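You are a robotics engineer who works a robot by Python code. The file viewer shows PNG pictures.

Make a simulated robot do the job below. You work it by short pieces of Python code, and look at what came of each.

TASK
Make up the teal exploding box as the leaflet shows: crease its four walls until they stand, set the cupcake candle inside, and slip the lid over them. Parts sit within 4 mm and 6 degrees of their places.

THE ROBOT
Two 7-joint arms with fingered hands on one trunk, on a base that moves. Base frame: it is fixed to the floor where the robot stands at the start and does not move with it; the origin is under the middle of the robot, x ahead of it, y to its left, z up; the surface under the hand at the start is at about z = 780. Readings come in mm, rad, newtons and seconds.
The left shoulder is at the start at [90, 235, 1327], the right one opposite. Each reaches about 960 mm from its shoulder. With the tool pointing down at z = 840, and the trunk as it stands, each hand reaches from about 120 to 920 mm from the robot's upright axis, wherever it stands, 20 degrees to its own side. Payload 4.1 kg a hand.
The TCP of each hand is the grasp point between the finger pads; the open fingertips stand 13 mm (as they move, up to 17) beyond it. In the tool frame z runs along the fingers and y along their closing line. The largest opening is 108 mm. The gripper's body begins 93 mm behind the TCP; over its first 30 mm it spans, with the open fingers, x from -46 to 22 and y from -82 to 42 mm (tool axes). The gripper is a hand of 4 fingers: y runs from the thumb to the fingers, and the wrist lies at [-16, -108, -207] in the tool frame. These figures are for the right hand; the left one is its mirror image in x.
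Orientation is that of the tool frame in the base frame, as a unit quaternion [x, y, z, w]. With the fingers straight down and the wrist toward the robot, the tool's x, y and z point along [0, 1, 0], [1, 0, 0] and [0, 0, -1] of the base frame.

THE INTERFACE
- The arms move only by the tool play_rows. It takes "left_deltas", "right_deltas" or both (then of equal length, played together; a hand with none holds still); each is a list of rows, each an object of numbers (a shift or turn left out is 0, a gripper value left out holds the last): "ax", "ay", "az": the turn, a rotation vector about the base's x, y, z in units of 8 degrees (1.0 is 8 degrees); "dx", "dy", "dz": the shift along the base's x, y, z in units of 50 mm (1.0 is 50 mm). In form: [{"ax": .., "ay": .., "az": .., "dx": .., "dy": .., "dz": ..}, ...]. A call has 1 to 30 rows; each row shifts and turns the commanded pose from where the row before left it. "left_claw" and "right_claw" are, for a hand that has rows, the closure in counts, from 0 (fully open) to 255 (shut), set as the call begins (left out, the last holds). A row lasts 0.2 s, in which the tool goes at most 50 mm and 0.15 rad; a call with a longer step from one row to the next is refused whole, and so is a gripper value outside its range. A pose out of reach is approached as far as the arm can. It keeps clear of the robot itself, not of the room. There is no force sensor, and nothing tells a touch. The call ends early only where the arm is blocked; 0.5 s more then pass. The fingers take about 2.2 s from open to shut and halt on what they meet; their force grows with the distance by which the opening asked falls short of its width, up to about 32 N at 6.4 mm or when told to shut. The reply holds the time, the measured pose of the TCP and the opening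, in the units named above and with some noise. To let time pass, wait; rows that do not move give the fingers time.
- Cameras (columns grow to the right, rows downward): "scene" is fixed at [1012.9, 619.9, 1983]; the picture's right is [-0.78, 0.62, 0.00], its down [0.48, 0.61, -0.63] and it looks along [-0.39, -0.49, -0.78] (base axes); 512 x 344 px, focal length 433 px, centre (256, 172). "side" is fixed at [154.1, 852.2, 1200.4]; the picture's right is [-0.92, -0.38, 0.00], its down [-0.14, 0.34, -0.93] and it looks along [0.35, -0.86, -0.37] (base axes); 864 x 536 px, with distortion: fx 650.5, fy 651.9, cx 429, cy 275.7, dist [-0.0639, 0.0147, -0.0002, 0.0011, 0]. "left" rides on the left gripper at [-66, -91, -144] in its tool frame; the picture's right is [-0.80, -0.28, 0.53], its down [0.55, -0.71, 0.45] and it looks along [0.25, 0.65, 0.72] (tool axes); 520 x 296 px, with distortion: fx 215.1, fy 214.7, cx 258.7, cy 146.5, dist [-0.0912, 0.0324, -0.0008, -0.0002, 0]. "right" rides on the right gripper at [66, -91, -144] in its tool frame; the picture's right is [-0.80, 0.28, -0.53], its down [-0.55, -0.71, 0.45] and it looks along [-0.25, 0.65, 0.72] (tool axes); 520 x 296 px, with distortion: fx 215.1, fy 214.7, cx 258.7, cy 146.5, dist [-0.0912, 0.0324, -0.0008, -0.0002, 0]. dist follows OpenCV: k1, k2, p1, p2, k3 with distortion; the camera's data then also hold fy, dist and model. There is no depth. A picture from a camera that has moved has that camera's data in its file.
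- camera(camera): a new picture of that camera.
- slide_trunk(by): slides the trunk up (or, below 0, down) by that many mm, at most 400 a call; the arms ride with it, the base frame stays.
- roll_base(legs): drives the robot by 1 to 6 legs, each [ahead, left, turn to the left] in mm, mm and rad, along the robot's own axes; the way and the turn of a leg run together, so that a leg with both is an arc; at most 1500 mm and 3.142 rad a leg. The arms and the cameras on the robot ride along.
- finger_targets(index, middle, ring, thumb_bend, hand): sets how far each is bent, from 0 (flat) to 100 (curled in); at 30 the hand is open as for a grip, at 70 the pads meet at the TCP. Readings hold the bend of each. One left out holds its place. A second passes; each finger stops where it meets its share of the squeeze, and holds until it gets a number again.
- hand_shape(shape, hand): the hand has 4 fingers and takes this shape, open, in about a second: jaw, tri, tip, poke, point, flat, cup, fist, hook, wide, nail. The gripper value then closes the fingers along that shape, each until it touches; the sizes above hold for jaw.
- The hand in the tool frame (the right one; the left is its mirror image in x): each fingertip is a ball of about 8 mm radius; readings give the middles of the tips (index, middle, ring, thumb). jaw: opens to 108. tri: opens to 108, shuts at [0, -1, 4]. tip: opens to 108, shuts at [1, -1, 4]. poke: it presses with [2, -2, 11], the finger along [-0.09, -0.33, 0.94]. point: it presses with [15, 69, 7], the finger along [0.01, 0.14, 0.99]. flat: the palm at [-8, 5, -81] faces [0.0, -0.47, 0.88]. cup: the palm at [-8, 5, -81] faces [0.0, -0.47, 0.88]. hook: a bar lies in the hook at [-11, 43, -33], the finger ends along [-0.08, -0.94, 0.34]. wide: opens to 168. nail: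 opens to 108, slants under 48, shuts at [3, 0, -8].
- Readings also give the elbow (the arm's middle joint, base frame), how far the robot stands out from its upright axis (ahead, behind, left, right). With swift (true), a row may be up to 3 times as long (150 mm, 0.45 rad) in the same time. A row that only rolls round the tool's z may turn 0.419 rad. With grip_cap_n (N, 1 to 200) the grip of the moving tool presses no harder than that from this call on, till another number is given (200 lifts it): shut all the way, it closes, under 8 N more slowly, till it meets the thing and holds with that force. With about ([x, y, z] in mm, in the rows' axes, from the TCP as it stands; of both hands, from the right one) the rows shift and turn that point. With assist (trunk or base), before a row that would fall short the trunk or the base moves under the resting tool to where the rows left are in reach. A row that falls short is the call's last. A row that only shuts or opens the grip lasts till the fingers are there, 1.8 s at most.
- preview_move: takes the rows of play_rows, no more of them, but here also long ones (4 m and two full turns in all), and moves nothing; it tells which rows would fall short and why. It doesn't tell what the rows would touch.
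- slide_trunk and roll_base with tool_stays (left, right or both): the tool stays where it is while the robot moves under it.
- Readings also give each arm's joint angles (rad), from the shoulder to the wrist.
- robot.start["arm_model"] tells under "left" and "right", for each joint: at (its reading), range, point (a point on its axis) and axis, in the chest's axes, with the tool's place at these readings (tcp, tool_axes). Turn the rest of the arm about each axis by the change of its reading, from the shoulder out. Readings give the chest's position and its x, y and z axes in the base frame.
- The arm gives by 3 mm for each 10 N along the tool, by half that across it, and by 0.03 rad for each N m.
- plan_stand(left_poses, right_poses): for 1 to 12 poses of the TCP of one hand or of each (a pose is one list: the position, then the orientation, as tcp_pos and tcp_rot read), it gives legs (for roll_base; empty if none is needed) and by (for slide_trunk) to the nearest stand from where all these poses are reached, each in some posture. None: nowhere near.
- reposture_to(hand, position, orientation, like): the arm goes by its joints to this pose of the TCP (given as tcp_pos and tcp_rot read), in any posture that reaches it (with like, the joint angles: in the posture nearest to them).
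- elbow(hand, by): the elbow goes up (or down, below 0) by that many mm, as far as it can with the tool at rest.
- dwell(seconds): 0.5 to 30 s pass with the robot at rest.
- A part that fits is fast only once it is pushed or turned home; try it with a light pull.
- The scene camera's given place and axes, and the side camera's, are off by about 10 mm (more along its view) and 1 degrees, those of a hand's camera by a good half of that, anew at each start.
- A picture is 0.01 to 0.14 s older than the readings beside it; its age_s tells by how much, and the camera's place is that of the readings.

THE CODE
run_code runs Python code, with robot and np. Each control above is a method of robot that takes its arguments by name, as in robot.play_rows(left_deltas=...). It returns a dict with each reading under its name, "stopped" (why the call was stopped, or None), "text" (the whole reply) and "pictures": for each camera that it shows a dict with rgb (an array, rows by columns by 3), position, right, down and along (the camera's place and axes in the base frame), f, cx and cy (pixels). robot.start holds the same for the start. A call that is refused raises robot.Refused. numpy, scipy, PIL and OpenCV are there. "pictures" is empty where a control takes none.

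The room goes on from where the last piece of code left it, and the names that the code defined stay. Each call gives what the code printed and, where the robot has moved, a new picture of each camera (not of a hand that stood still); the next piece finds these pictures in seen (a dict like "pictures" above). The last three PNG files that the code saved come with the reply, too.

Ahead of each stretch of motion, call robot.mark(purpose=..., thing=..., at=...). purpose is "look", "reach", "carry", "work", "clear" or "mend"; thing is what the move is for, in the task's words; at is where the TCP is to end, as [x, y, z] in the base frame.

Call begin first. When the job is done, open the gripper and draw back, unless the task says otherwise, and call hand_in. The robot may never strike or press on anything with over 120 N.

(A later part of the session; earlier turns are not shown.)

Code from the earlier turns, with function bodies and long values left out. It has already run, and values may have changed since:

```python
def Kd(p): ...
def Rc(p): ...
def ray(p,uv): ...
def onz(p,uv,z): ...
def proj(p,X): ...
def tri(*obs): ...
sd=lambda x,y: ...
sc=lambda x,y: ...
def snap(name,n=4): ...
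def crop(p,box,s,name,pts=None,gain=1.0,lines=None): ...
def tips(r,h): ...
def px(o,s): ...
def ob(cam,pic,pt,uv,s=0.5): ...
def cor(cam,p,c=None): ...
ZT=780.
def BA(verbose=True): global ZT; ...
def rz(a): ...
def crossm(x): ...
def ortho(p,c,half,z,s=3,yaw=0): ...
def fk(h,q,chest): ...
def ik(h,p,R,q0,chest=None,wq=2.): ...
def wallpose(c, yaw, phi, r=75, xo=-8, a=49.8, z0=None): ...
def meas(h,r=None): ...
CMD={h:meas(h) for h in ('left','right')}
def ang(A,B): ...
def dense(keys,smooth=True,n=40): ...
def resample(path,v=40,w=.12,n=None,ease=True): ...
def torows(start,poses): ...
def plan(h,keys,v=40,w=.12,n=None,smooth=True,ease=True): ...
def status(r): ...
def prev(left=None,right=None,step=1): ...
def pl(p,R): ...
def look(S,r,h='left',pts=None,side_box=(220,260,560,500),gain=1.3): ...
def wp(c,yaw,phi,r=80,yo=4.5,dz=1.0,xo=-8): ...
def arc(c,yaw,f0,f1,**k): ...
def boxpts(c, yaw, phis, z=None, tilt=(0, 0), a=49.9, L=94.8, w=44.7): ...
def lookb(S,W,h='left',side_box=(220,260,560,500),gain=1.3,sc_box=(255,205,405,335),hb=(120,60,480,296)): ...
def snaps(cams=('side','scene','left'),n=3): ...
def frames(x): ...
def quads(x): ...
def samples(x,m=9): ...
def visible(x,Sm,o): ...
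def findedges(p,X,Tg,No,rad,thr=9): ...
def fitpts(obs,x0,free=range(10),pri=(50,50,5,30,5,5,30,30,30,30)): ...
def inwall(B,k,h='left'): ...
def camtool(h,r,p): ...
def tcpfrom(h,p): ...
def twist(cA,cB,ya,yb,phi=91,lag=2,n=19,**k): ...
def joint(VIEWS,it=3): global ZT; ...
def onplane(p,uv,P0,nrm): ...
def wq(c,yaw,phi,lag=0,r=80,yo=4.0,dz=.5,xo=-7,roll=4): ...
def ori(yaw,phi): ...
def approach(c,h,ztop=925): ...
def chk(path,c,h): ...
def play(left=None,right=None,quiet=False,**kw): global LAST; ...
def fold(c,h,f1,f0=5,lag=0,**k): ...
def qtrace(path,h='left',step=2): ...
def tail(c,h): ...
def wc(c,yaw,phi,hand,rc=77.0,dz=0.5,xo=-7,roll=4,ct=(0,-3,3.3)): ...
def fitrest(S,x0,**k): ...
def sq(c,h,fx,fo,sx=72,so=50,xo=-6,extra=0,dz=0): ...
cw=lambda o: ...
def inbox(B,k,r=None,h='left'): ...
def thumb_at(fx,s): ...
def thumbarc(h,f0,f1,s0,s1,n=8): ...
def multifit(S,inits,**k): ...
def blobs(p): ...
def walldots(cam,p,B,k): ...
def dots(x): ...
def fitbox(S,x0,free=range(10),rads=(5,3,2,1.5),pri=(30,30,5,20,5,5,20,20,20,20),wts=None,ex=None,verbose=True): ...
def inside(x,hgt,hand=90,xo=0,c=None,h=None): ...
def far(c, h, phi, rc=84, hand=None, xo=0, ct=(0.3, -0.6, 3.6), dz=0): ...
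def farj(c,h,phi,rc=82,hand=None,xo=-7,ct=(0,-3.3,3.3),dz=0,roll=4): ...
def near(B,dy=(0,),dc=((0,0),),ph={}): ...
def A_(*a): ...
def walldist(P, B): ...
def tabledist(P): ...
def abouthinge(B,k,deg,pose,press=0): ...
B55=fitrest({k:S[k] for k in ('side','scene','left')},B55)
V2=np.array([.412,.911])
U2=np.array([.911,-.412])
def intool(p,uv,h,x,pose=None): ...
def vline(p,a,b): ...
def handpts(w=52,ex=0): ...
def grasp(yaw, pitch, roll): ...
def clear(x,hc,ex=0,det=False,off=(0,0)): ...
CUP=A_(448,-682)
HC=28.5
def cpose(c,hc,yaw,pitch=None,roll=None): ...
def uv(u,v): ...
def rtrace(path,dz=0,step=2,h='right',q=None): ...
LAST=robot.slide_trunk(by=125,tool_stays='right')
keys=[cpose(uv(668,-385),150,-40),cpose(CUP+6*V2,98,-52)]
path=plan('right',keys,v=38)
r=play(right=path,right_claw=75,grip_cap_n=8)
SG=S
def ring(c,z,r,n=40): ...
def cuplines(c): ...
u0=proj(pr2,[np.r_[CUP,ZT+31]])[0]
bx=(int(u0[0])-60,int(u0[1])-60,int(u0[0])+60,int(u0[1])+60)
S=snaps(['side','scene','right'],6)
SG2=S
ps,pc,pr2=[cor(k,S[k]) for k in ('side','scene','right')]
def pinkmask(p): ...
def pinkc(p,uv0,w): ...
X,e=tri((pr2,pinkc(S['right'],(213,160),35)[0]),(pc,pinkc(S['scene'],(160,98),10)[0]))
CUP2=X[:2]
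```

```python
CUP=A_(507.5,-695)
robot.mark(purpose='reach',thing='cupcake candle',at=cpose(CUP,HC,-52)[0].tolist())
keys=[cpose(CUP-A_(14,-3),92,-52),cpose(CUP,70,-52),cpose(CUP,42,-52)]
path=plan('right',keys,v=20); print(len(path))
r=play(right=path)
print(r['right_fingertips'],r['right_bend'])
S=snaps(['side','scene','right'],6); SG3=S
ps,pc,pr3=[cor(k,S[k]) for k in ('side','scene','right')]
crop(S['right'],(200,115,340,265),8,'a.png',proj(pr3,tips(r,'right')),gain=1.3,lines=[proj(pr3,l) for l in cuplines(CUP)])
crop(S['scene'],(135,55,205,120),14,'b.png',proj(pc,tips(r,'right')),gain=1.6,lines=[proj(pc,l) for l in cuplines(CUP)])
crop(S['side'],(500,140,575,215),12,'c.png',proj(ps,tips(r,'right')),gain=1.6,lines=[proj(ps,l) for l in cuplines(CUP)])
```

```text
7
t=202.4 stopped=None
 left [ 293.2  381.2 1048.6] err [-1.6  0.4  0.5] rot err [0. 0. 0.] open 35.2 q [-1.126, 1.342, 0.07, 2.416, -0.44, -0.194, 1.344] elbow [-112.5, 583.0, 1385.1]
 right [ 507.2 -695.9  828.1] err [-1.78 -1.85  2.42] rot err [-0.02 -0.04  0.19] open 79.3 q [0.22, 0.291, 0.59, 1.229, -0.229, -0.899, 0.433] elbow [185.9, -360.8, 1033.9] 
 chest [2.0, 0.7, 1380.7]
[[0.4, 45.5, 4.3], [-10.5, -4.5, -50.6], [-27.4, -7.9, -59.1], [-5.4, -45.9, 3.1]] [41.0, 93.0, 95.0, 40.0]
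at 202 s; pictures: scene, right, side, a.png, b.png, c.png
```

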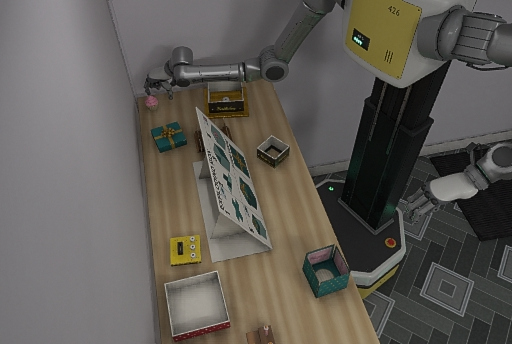

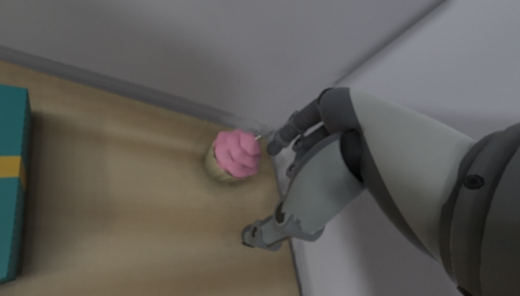

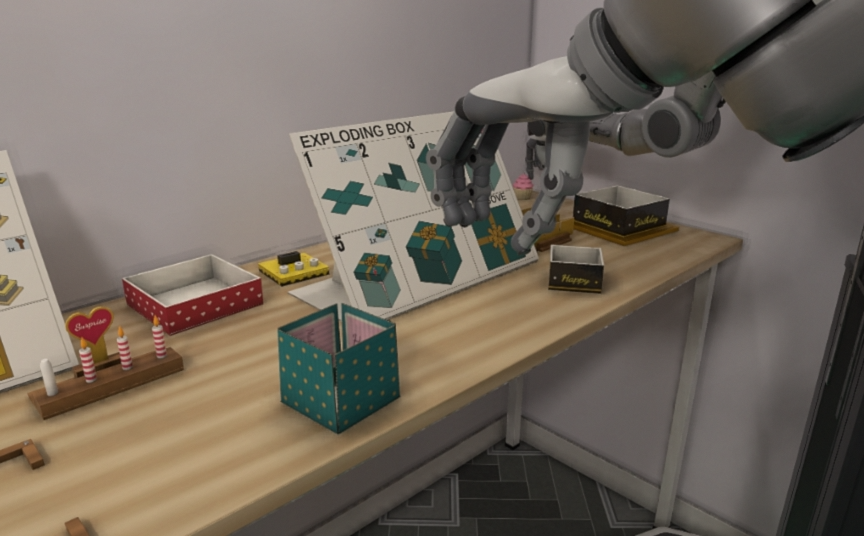

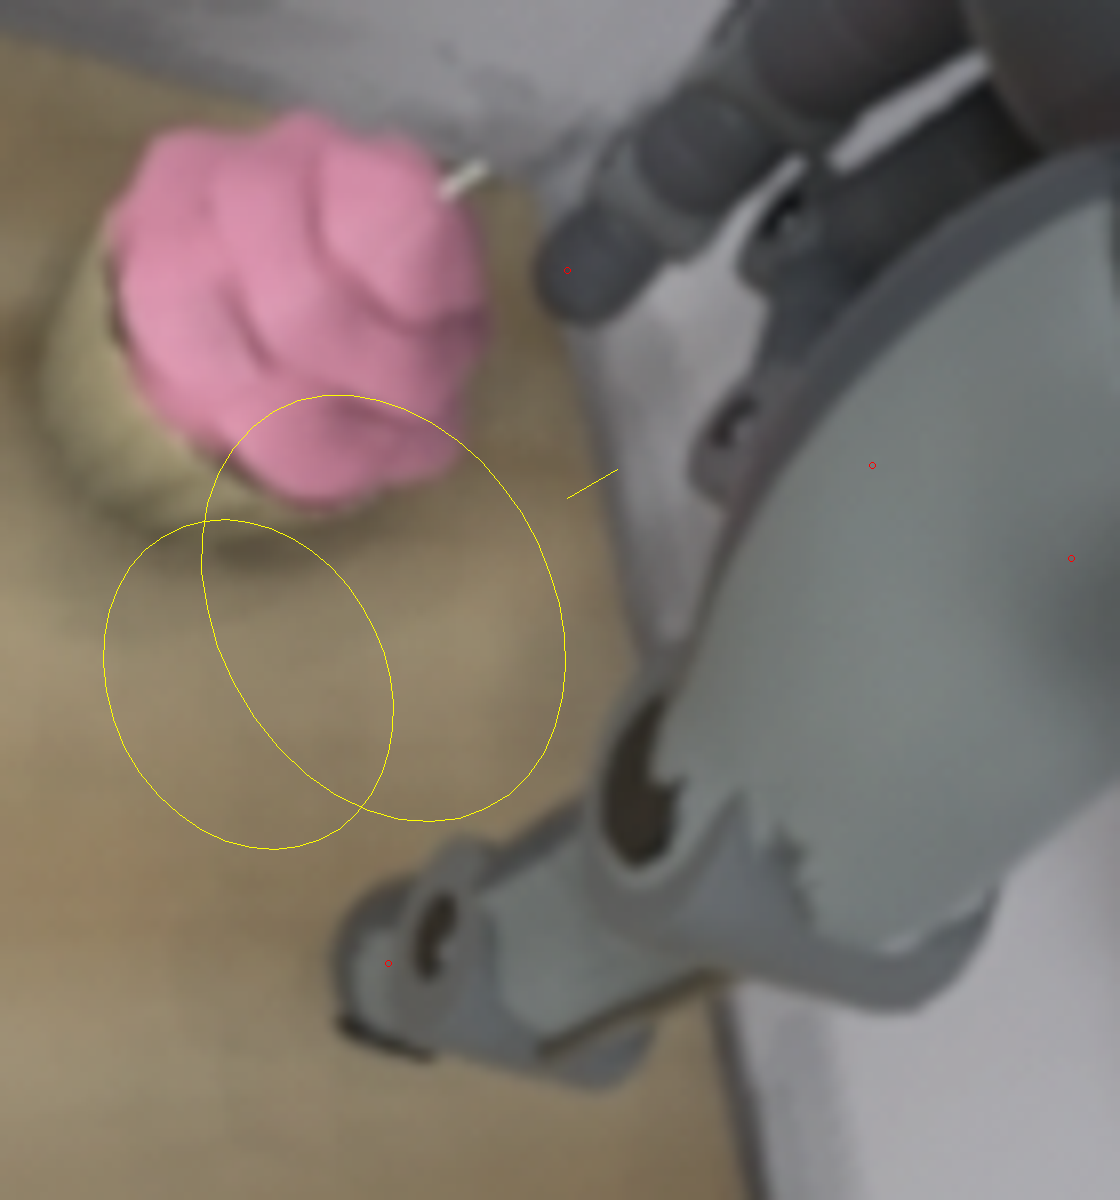

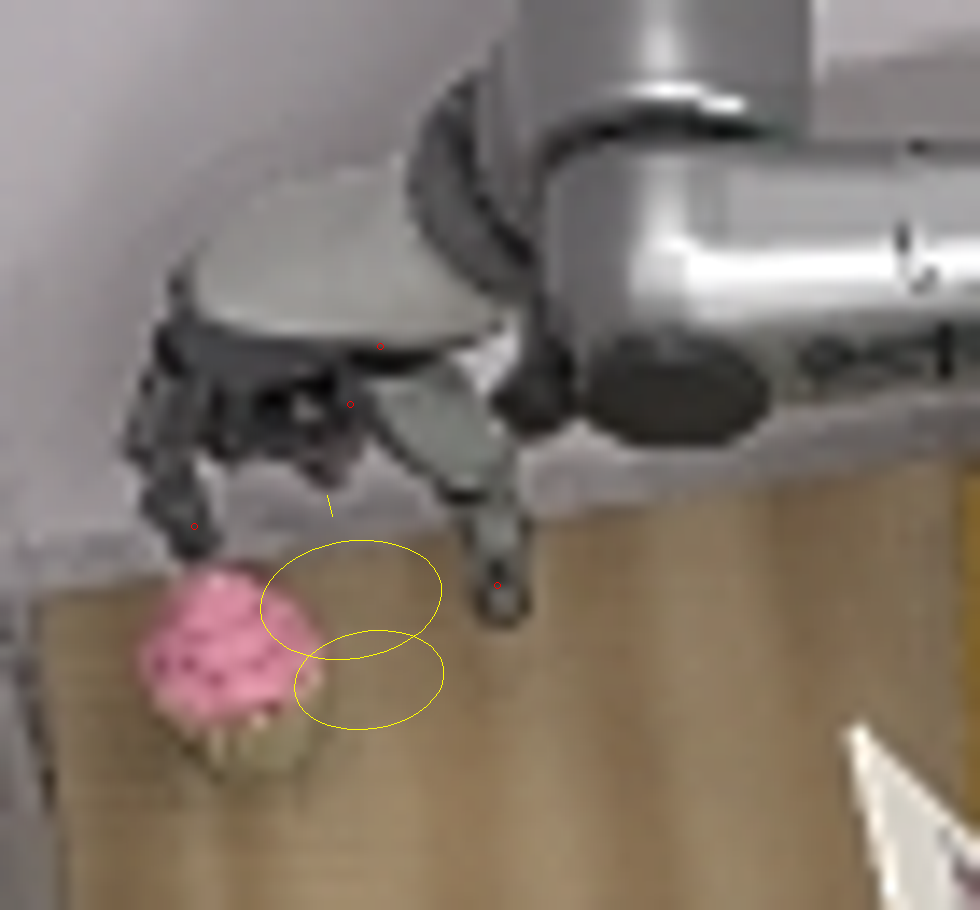

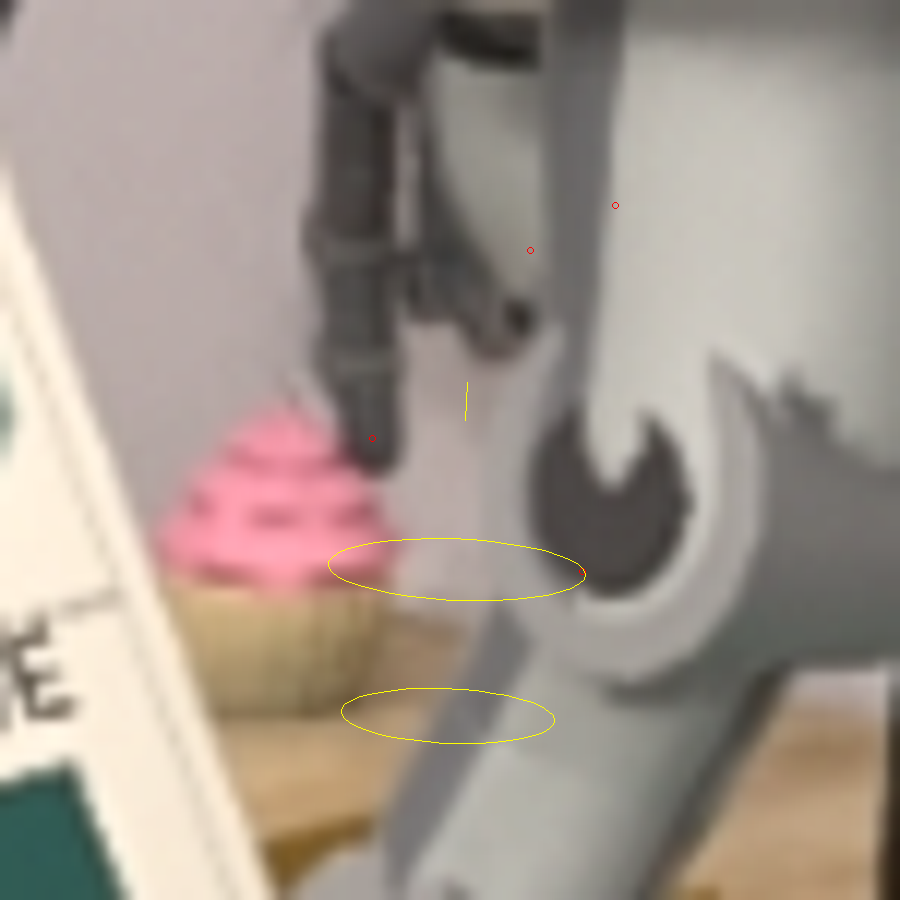

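```python
a0=pinkc(S['right'],(237,153),35),pinkc(S['scene'],(151,101),10),pinkc(S['side'],(523,182),14)
LAST=robot.dwell(seconds=1.0)
S=snaps(['side','scene','right'],6); SG4=S
ps,pc,pr3=[cor(k,S[k]) for k in ('side','scene','right')]
a1=pinkc(S['right'],(237,153),35),pinkc(S['scene'],(151,101),10),pinkc(S['side'],(523,182),14)
print(a0,a1,sep='\n')
X,e=tri((pr3,a1[0][0]),(pc,a1[1][0]),(ps,a1[2][0])); print(X,e,X[:2]@U2,X[:2]@V2)
print(tri((pr3,a1[0][0]),(ps,a1[2][0])),tri((pr3,a1[0][0]),(pc,a1[1][0])))
```

```text
((array([237.04, 152.63]), np.float64(1785.879820146688)), (array([150.69, 100.84]), np.float64(116.61515979458109)), (array([522.9 , 182.64]), np.float64(230.63433323302226)))
((array([237.09, 152.68]), np.float64(1784.9887049643871)), (array([150.68, 100.84]), np.float64(116.01560532869584)), (array([522.88, 182.67]), np.float64(231.26499505639174)))
[ 545.88 -696.96  815.62] [2.0, 3.4, 2.2] 784.4438154632336 -410.02287014623346
(array([ 544.28, -695.48,  818.19]), [1.0, 1.0]) (array([ 545.79, -702.89,  808.58]), [1.4, 1.4])
at 203 s; pictures: scene, side
```

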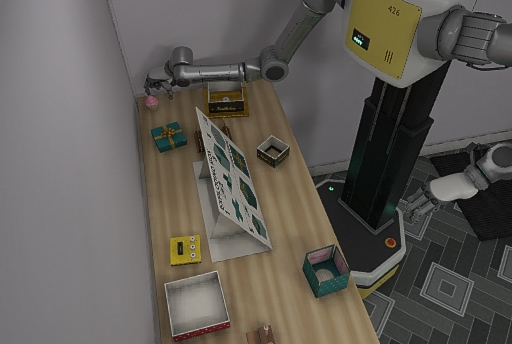

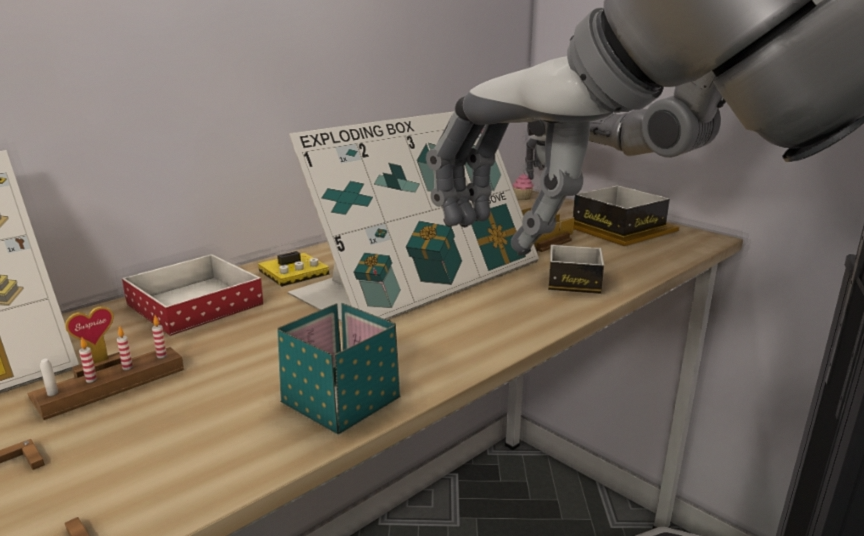

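```python
g=px((200,115),8); f=px((500,140),12)
print('wick base',tri((pr3,g(447,193)),(ps,f(288,402))),'top',tri((pr3,g(484,166)),(ps,f(292,372))))
for h_ in (58,60,62): print(h_,onz(pr3,g(447,193),ZT+h_))
CUP=A_(544.5,-697.5)
def cuplines(c,z0=None): 
    z0=ZT if z0 is None else z0
    return [ring(c,z0,20.5),ring(c,z0+26,25),ring(c,z0+32,25.5),np.array([[c[0],c[1],z0+60],[c[0],c[1],z0+67]])]
crop(S['right'],(195,115,295,205),12,'a.png',proj(pr3,tips(LAST,'right')),gain=1.3,lines=[proj(pr3,l) for l in cuplines(CUP)])
crop(S['side'],(505,160,545,205),20,'c.png',proj(ps,tips(LAST,'right')),gain=1.6,lines=[proj(ps,l) for l in cuplines(CUP)])
print(tips(LAST,'right'))
```

```text
wick base (array([ 545.7 , -702.02,  841.09]), [0.9, 0.9]) top (array([ 545.44, -702.5 ,  847.32]), [0.8, 0.8])
58 [ 545.92 -705.58  838.16]
60 [ 545.16 -703.2   840.16]
62 [ 544.39 -700.82  842.16]
[[ 535.64 -731.76  828.2 ]
 [ 496.   -692.8   878.63]
 [ 480.55 -699.46  887.91]
 [ 474.81 -663.66  820.96]]
at 203 s; pictures: a.png, c.png
```

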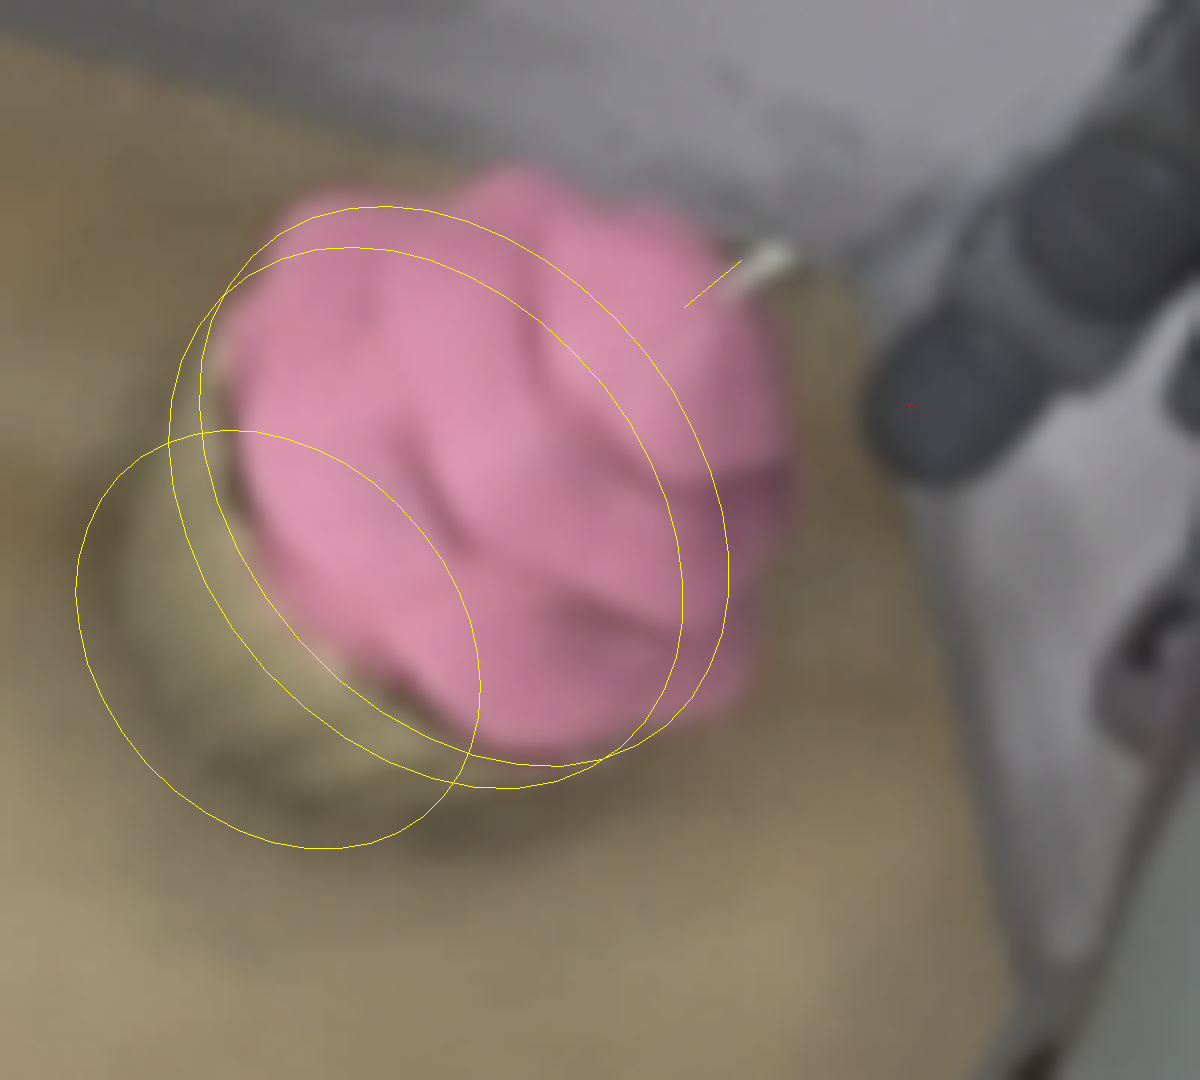

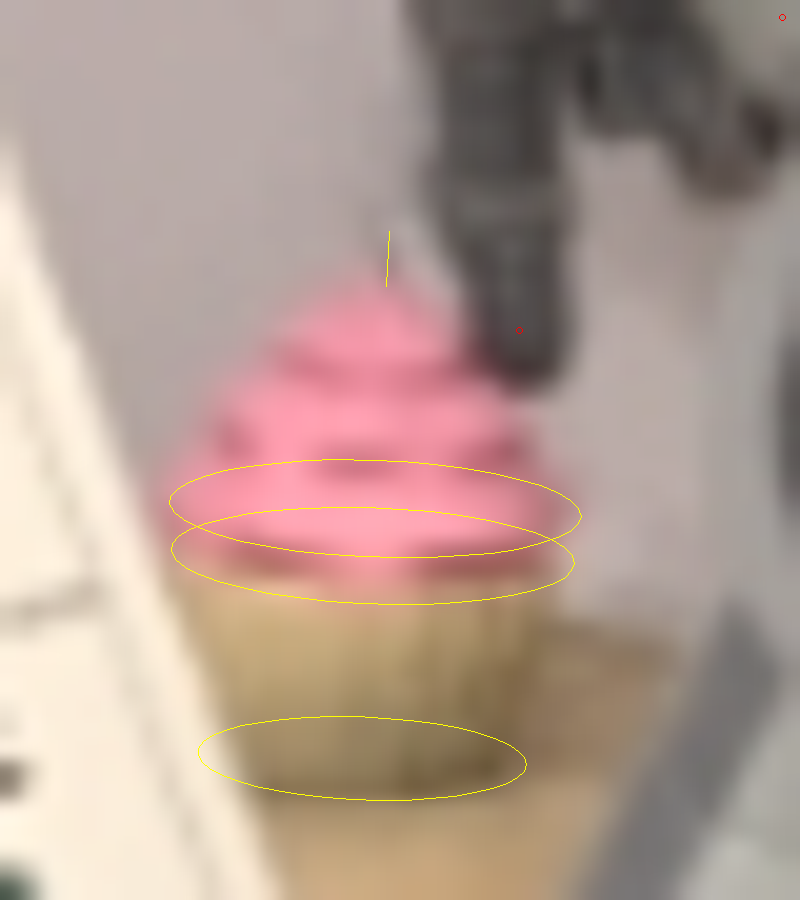

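```python
CUP=A_(545.2,-701); ER=A_(1.8,1.85)
robot.mark(purpose='reach',thing='cupcake candle',at=cpose(CUP,HC,-52)[0].tolist())
keys=[cpose(CUP+ER-A_(10,-2),42,-52),cpose(CUP+ER,33,-52)]
path=plan('right',keys,v=12); print(len(path))
r=play(right=path,right_claw=90)
print(r['right_fingertips'],r['right_bend'])
S=snaps(['side','scene','right'],6); SG5=S
ps,pc,pr3=[cor(k,S[k]) for k in ('side','scene','right')]
def cuplines(c,z0=None): 
    z0=ZT if z0 is None else z0
    return [ring(c,z0,19.5),ring(c,z0+28,24),ring(c,z0+33,25),np.array([[c[0],c[1],z0+61],[c[0],c[1],z0+67]])]
crop(S['right'],(205,125,325,260),9,'a.png',proj(pr3,tips(LAST,'right')),gain=1.3,lines=[proj(pr3,l) for l in cuplines(CUP)])
crop(S['side'],(500,150,555,205),16,'c.png',proj(ps,tips(LAST,'right')),gain=1.6,lines=[proj(ps,l) for l in cuplines(CUP)])
print(tips(LAST,'right'))
```

```text
5
t=204.9 stopped=None
 left [ 293.2  381.1 1048.6] err [-1.6  0.3  0.5] rot err [0. 0. 0.] open 35.2 q [-1.126, 1.34, 0.072, 2.416, -0.44, -0.194, 1.344] elbow [-112.5, 583.0, 1385.1]
 right [ 547.4 -699.5  818.3] err [-1.08 -1.3   1.62] rot err [-0.06  0.07  0.18] open 73.4 q [0.319, 0.33, 0.572, 1.04, -0.281, -0.822, 0.49] elbow [221.2, -372.3, 1051.6] 
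 chest [2.2, 0.1, 1379.6]
[[-0.5, 42.1, 3.5], [-10.2, -4.0, -50.0], [-27.4, -7.9, -59.1], [-5.7, -42.7, 2.4]] [44.0, 93.0, 95.0, 42.0]
[[ 572.93 -733.16  818.9 ]
 [ 536.75 -696.64  868.28]
 [ 520.76 -703.02  878.17]
 [ 516.64 -669.87  812.23]]
at 205 s; pictures: scene, right, side, a.png, c.png
```

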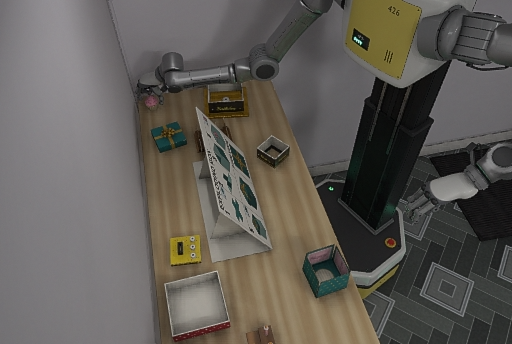

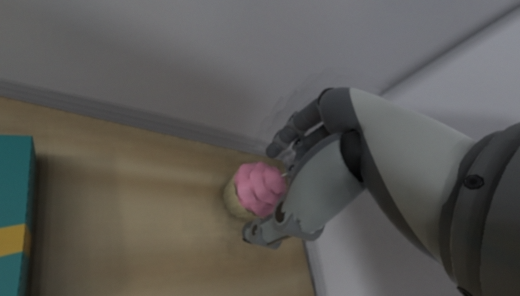

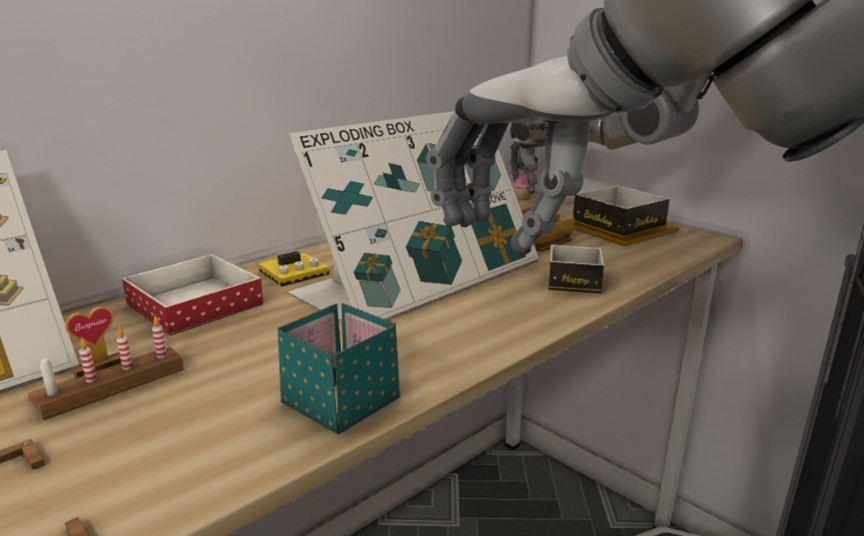

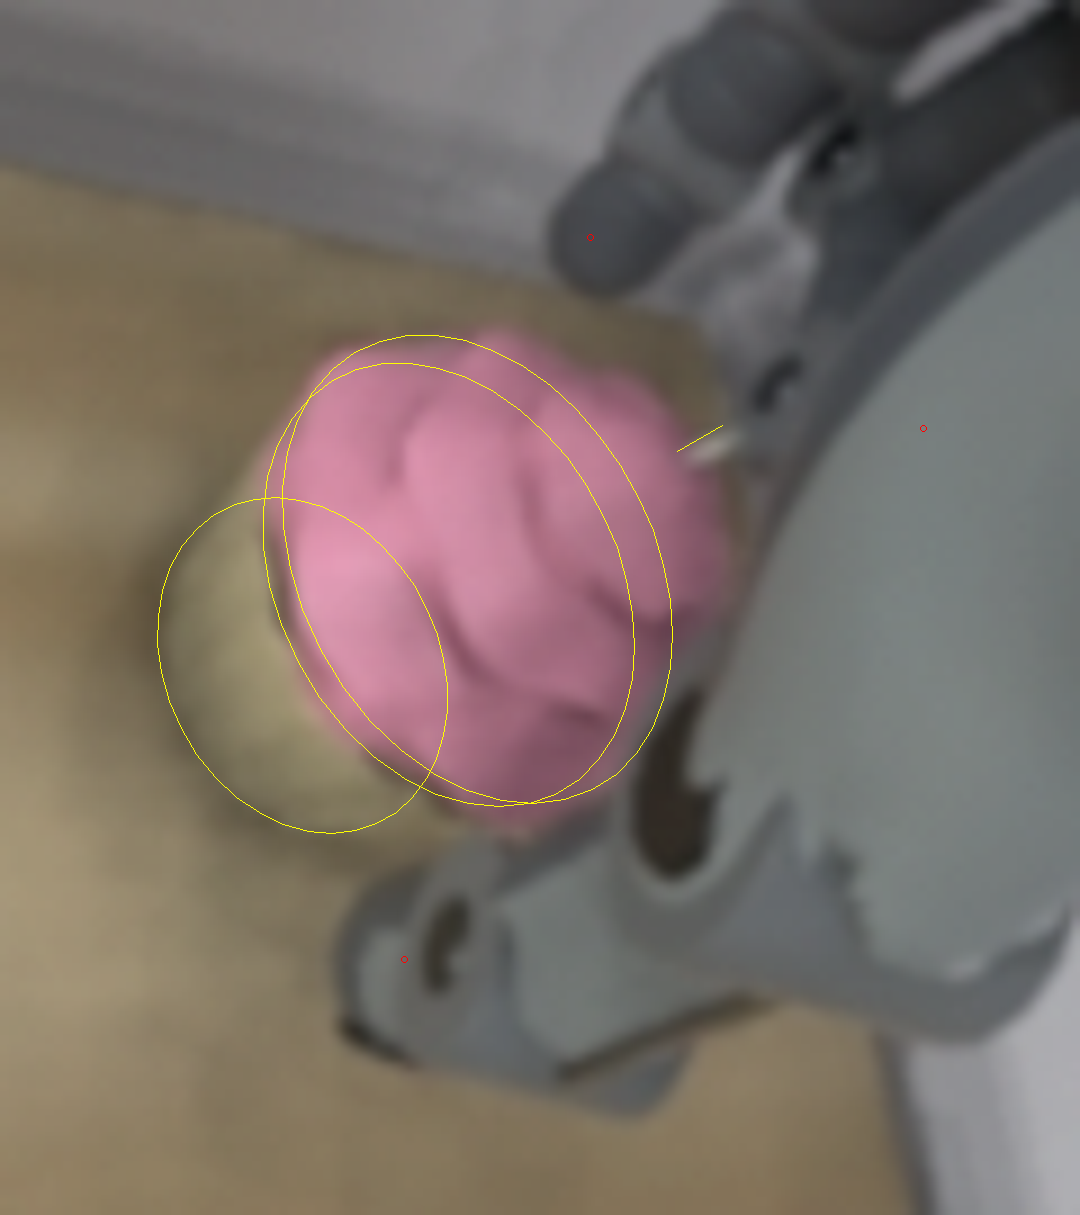

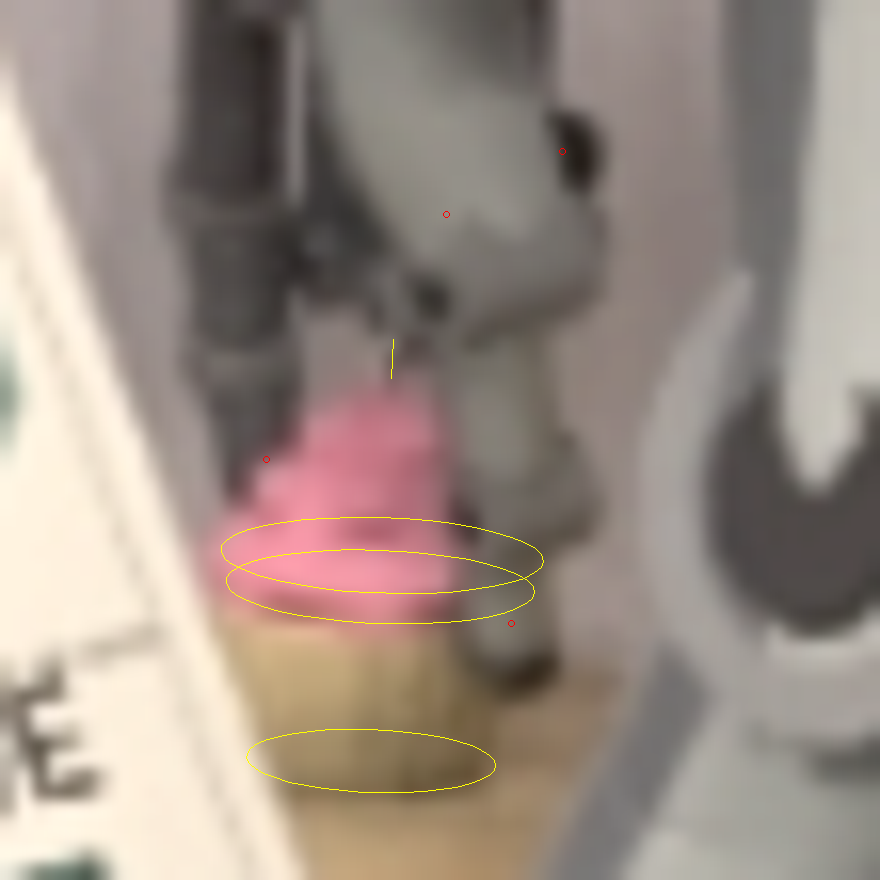

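```python
p0,R0=CMD['right']
r=play(right=[(p0-[0,0,z],R0) for z in (3,6,7)],right_claw=100,quiet=True)
r=play(right=[CMD['right']],right_claw=255,grip_cap_n=10)
print(r['right_fingertips'],r['right_bend'])
S=snaps(['side','scene','right'],6); SG6=S
ps,pc,pr3=[cor(k,S[k]) for k in ('side','scene','right')]
crop(S['right'],(205,125,325,260),9,'a.png',proj(pr3,tips(LAST,'right')),gain=1.3,lines=[proj(pr3,l) for l in cuplines(CUP)])
crop(S['side'],(500,150,555,205),16,'c.png',proj(ps,tips(LAST,'right')),gain=1.6,lines=[proj(ps,l) for l in cuplines(CUP)])
print(tips(LAST,'right')); GR=meas('right')
```

```text
t=207.9 stopped=None
 left [ 292.8  381.2 1048.9] err [-2.   0.4  0.8] rot err [0. 0. 0.] open 35.2 q [-1.129, 1.34, 0.073, 2.417, -0.44, -0.192, 1.344] elbow [-109.9, 584.6, 1386.5]
 right [ 546.6 -700.   811.4] err [-1.88 -1.8   1.72] rot err [0.05 0.11 0.18] open 43.2 q [0.321, 0.332, 0.572, 1.012, -0.286, -0.799, 0.499] elbow [223.7, -371.9, 1050.6] 
 chest [2.2, 0.1, 1379.6]
[[-0.1, 27.0, 3.7], [-9.8, -4.4, -58.2], [-26.8, -7.2, -66.0], [-2.5, -32.5, 3.1]] [55.0, 97.0, 99.0, 53.0]
[[ 563.15 -721.62  810.27]
 [ 536.03 -695.72  869.47]
 [ 520.89 -703.    878.15]
 [ 524.63 -676.46  805.44]]
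at 208 s; pictures: scene, right, side, a.png, c.png
```

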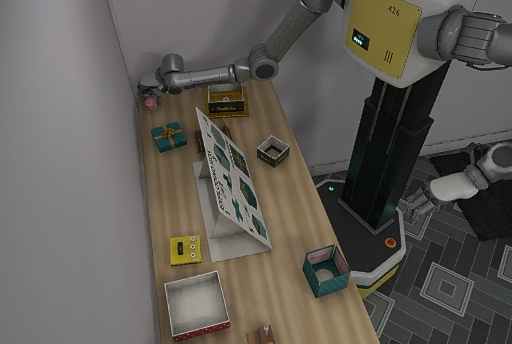

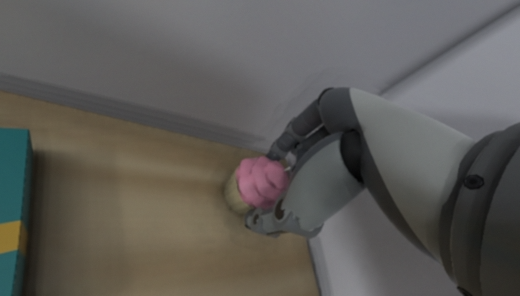

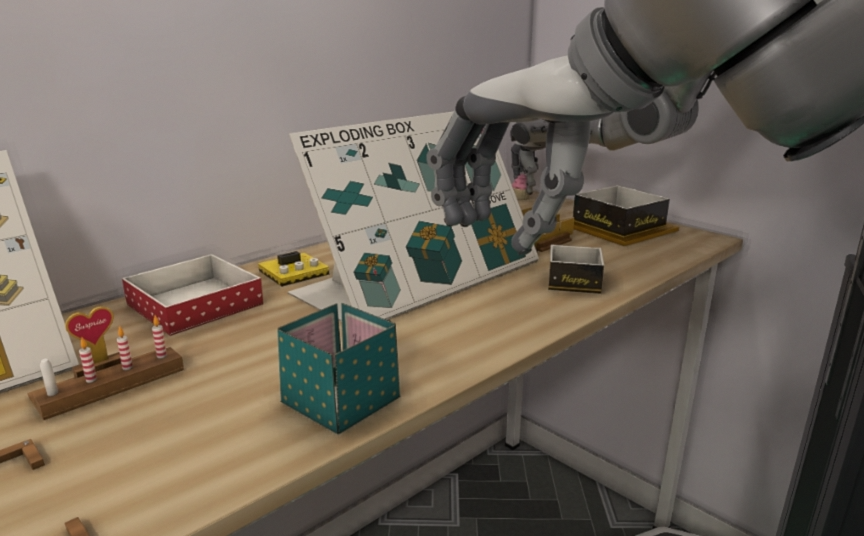

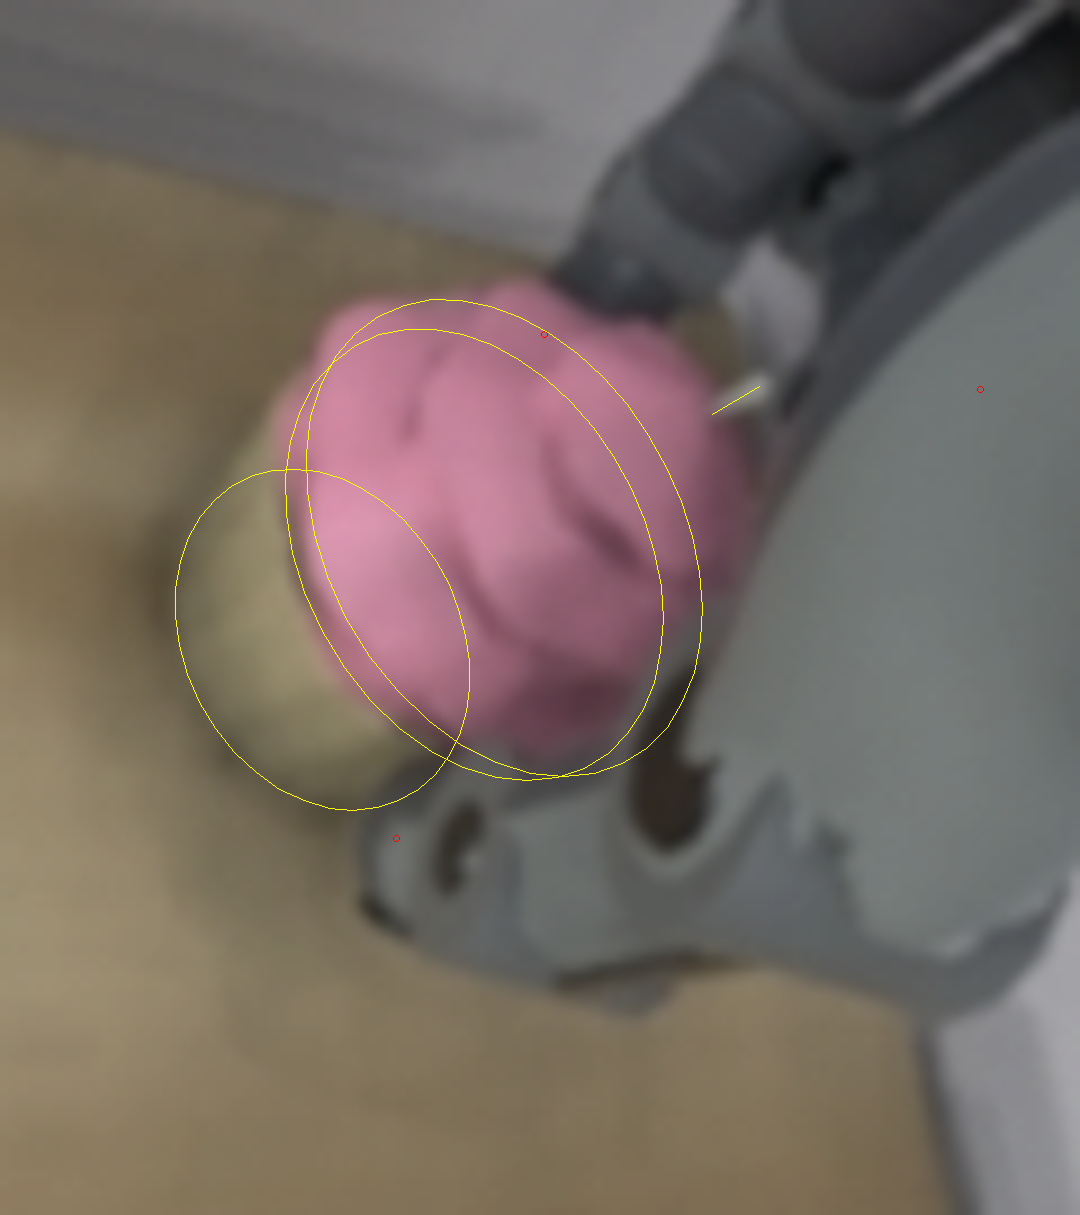

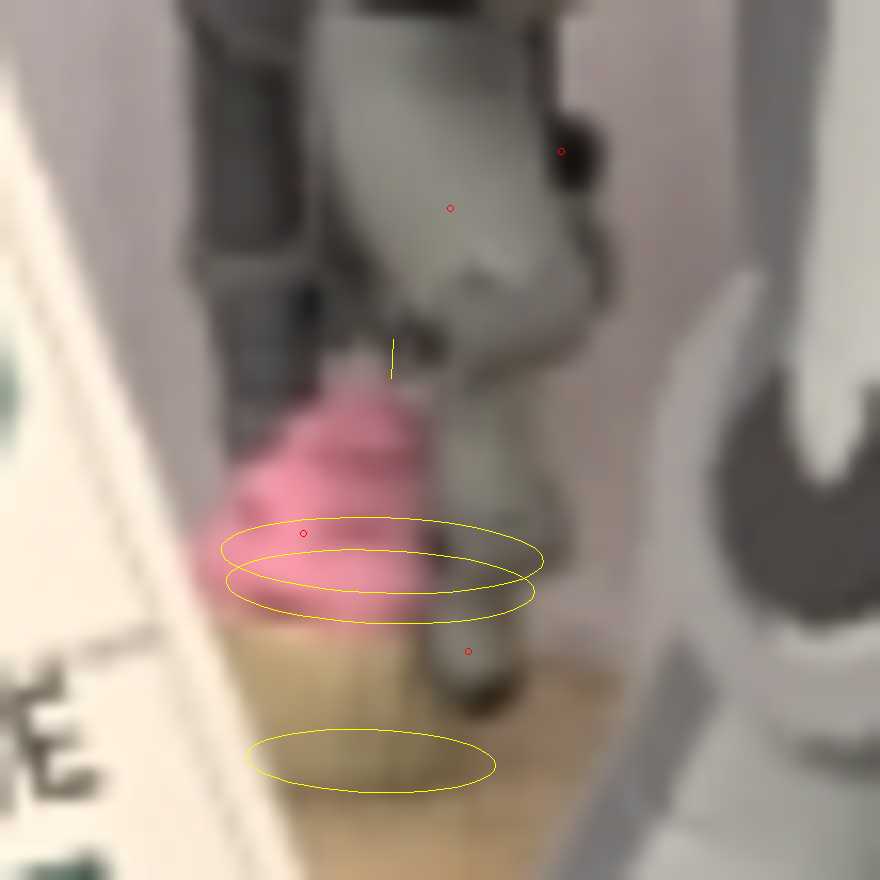

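```python
rr=robot.camera(camera='right'); print([k for k in rr if k not in ('text','pictures')]); print(rr.get('right_fingertips'),rr.get('right_opening'))
robot.mark(purpose='carry',thing='cupcake candle',at=cpose(B55[:2],HC,36)[0].tolist())
p0,R0=CMD['right']
r=play(right=[(p0+[0,0,z],R0) for z in (2,6,13,20,24)])
print(r['right_fingertips'],r['right_bend'])
S=snaps(['side','scene','right'],6); SG7=S
ps,pc,pr3=[cor(k,S[k]) for k in ('side','scene','right')]
dp=meas('right')[0]-GR[0]; print(dp)
L_=cuplines(CUP+dp[:2],ZT+dp[2])
crop(S['right'],(205,125,325,260),9,'a.png',proj(pr3,tips(LAST,'right')),gain=1.3,lines=[proj(pr3,l) for l in L_])
crop(S['side'],(500,140,555,205),16,'c.png',proj(ps,tips(LAST,'right')),gain=1.6,lines=[proj(ps,l) for l in L_])
```

```text
['stopped', 'taken']
None None
t=209.4 stopped=None
 left [ 292.9  381.1 1048.9] err [-1.9  0.3  0.8] rot err [0. 0. 0.] open 35.2 q [-1.129, 1.34, 0.073, 2.417, -0.44, -0.192, 1.344] elbow [-109.9, 584.6, 1386.5]
 right [ 545.9 -699.7  834.1] err [-2.58 -1.5   0.42] rot err [-0.02 -0.04  0.19] open 43.0 q [0.311, 0.326, 0.574, 1.107, -0.265, -0.878, 0.466] elbow [215.6, -372.1, 1046.7] 
 chest [2.3, 0.0, 1379.6]
[[-0.1, 27.0, 3.7], [-10.6, -3.8, -63.5], [-27.3, -3.8, -71.2], [-2.5, -32.5, 3.1]] [55.0, 100.0, 100.0, 54.0]
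[-0.7  0.3 22.7]
at 209 s; pictures: scene, right, side, a.png, c.png
```

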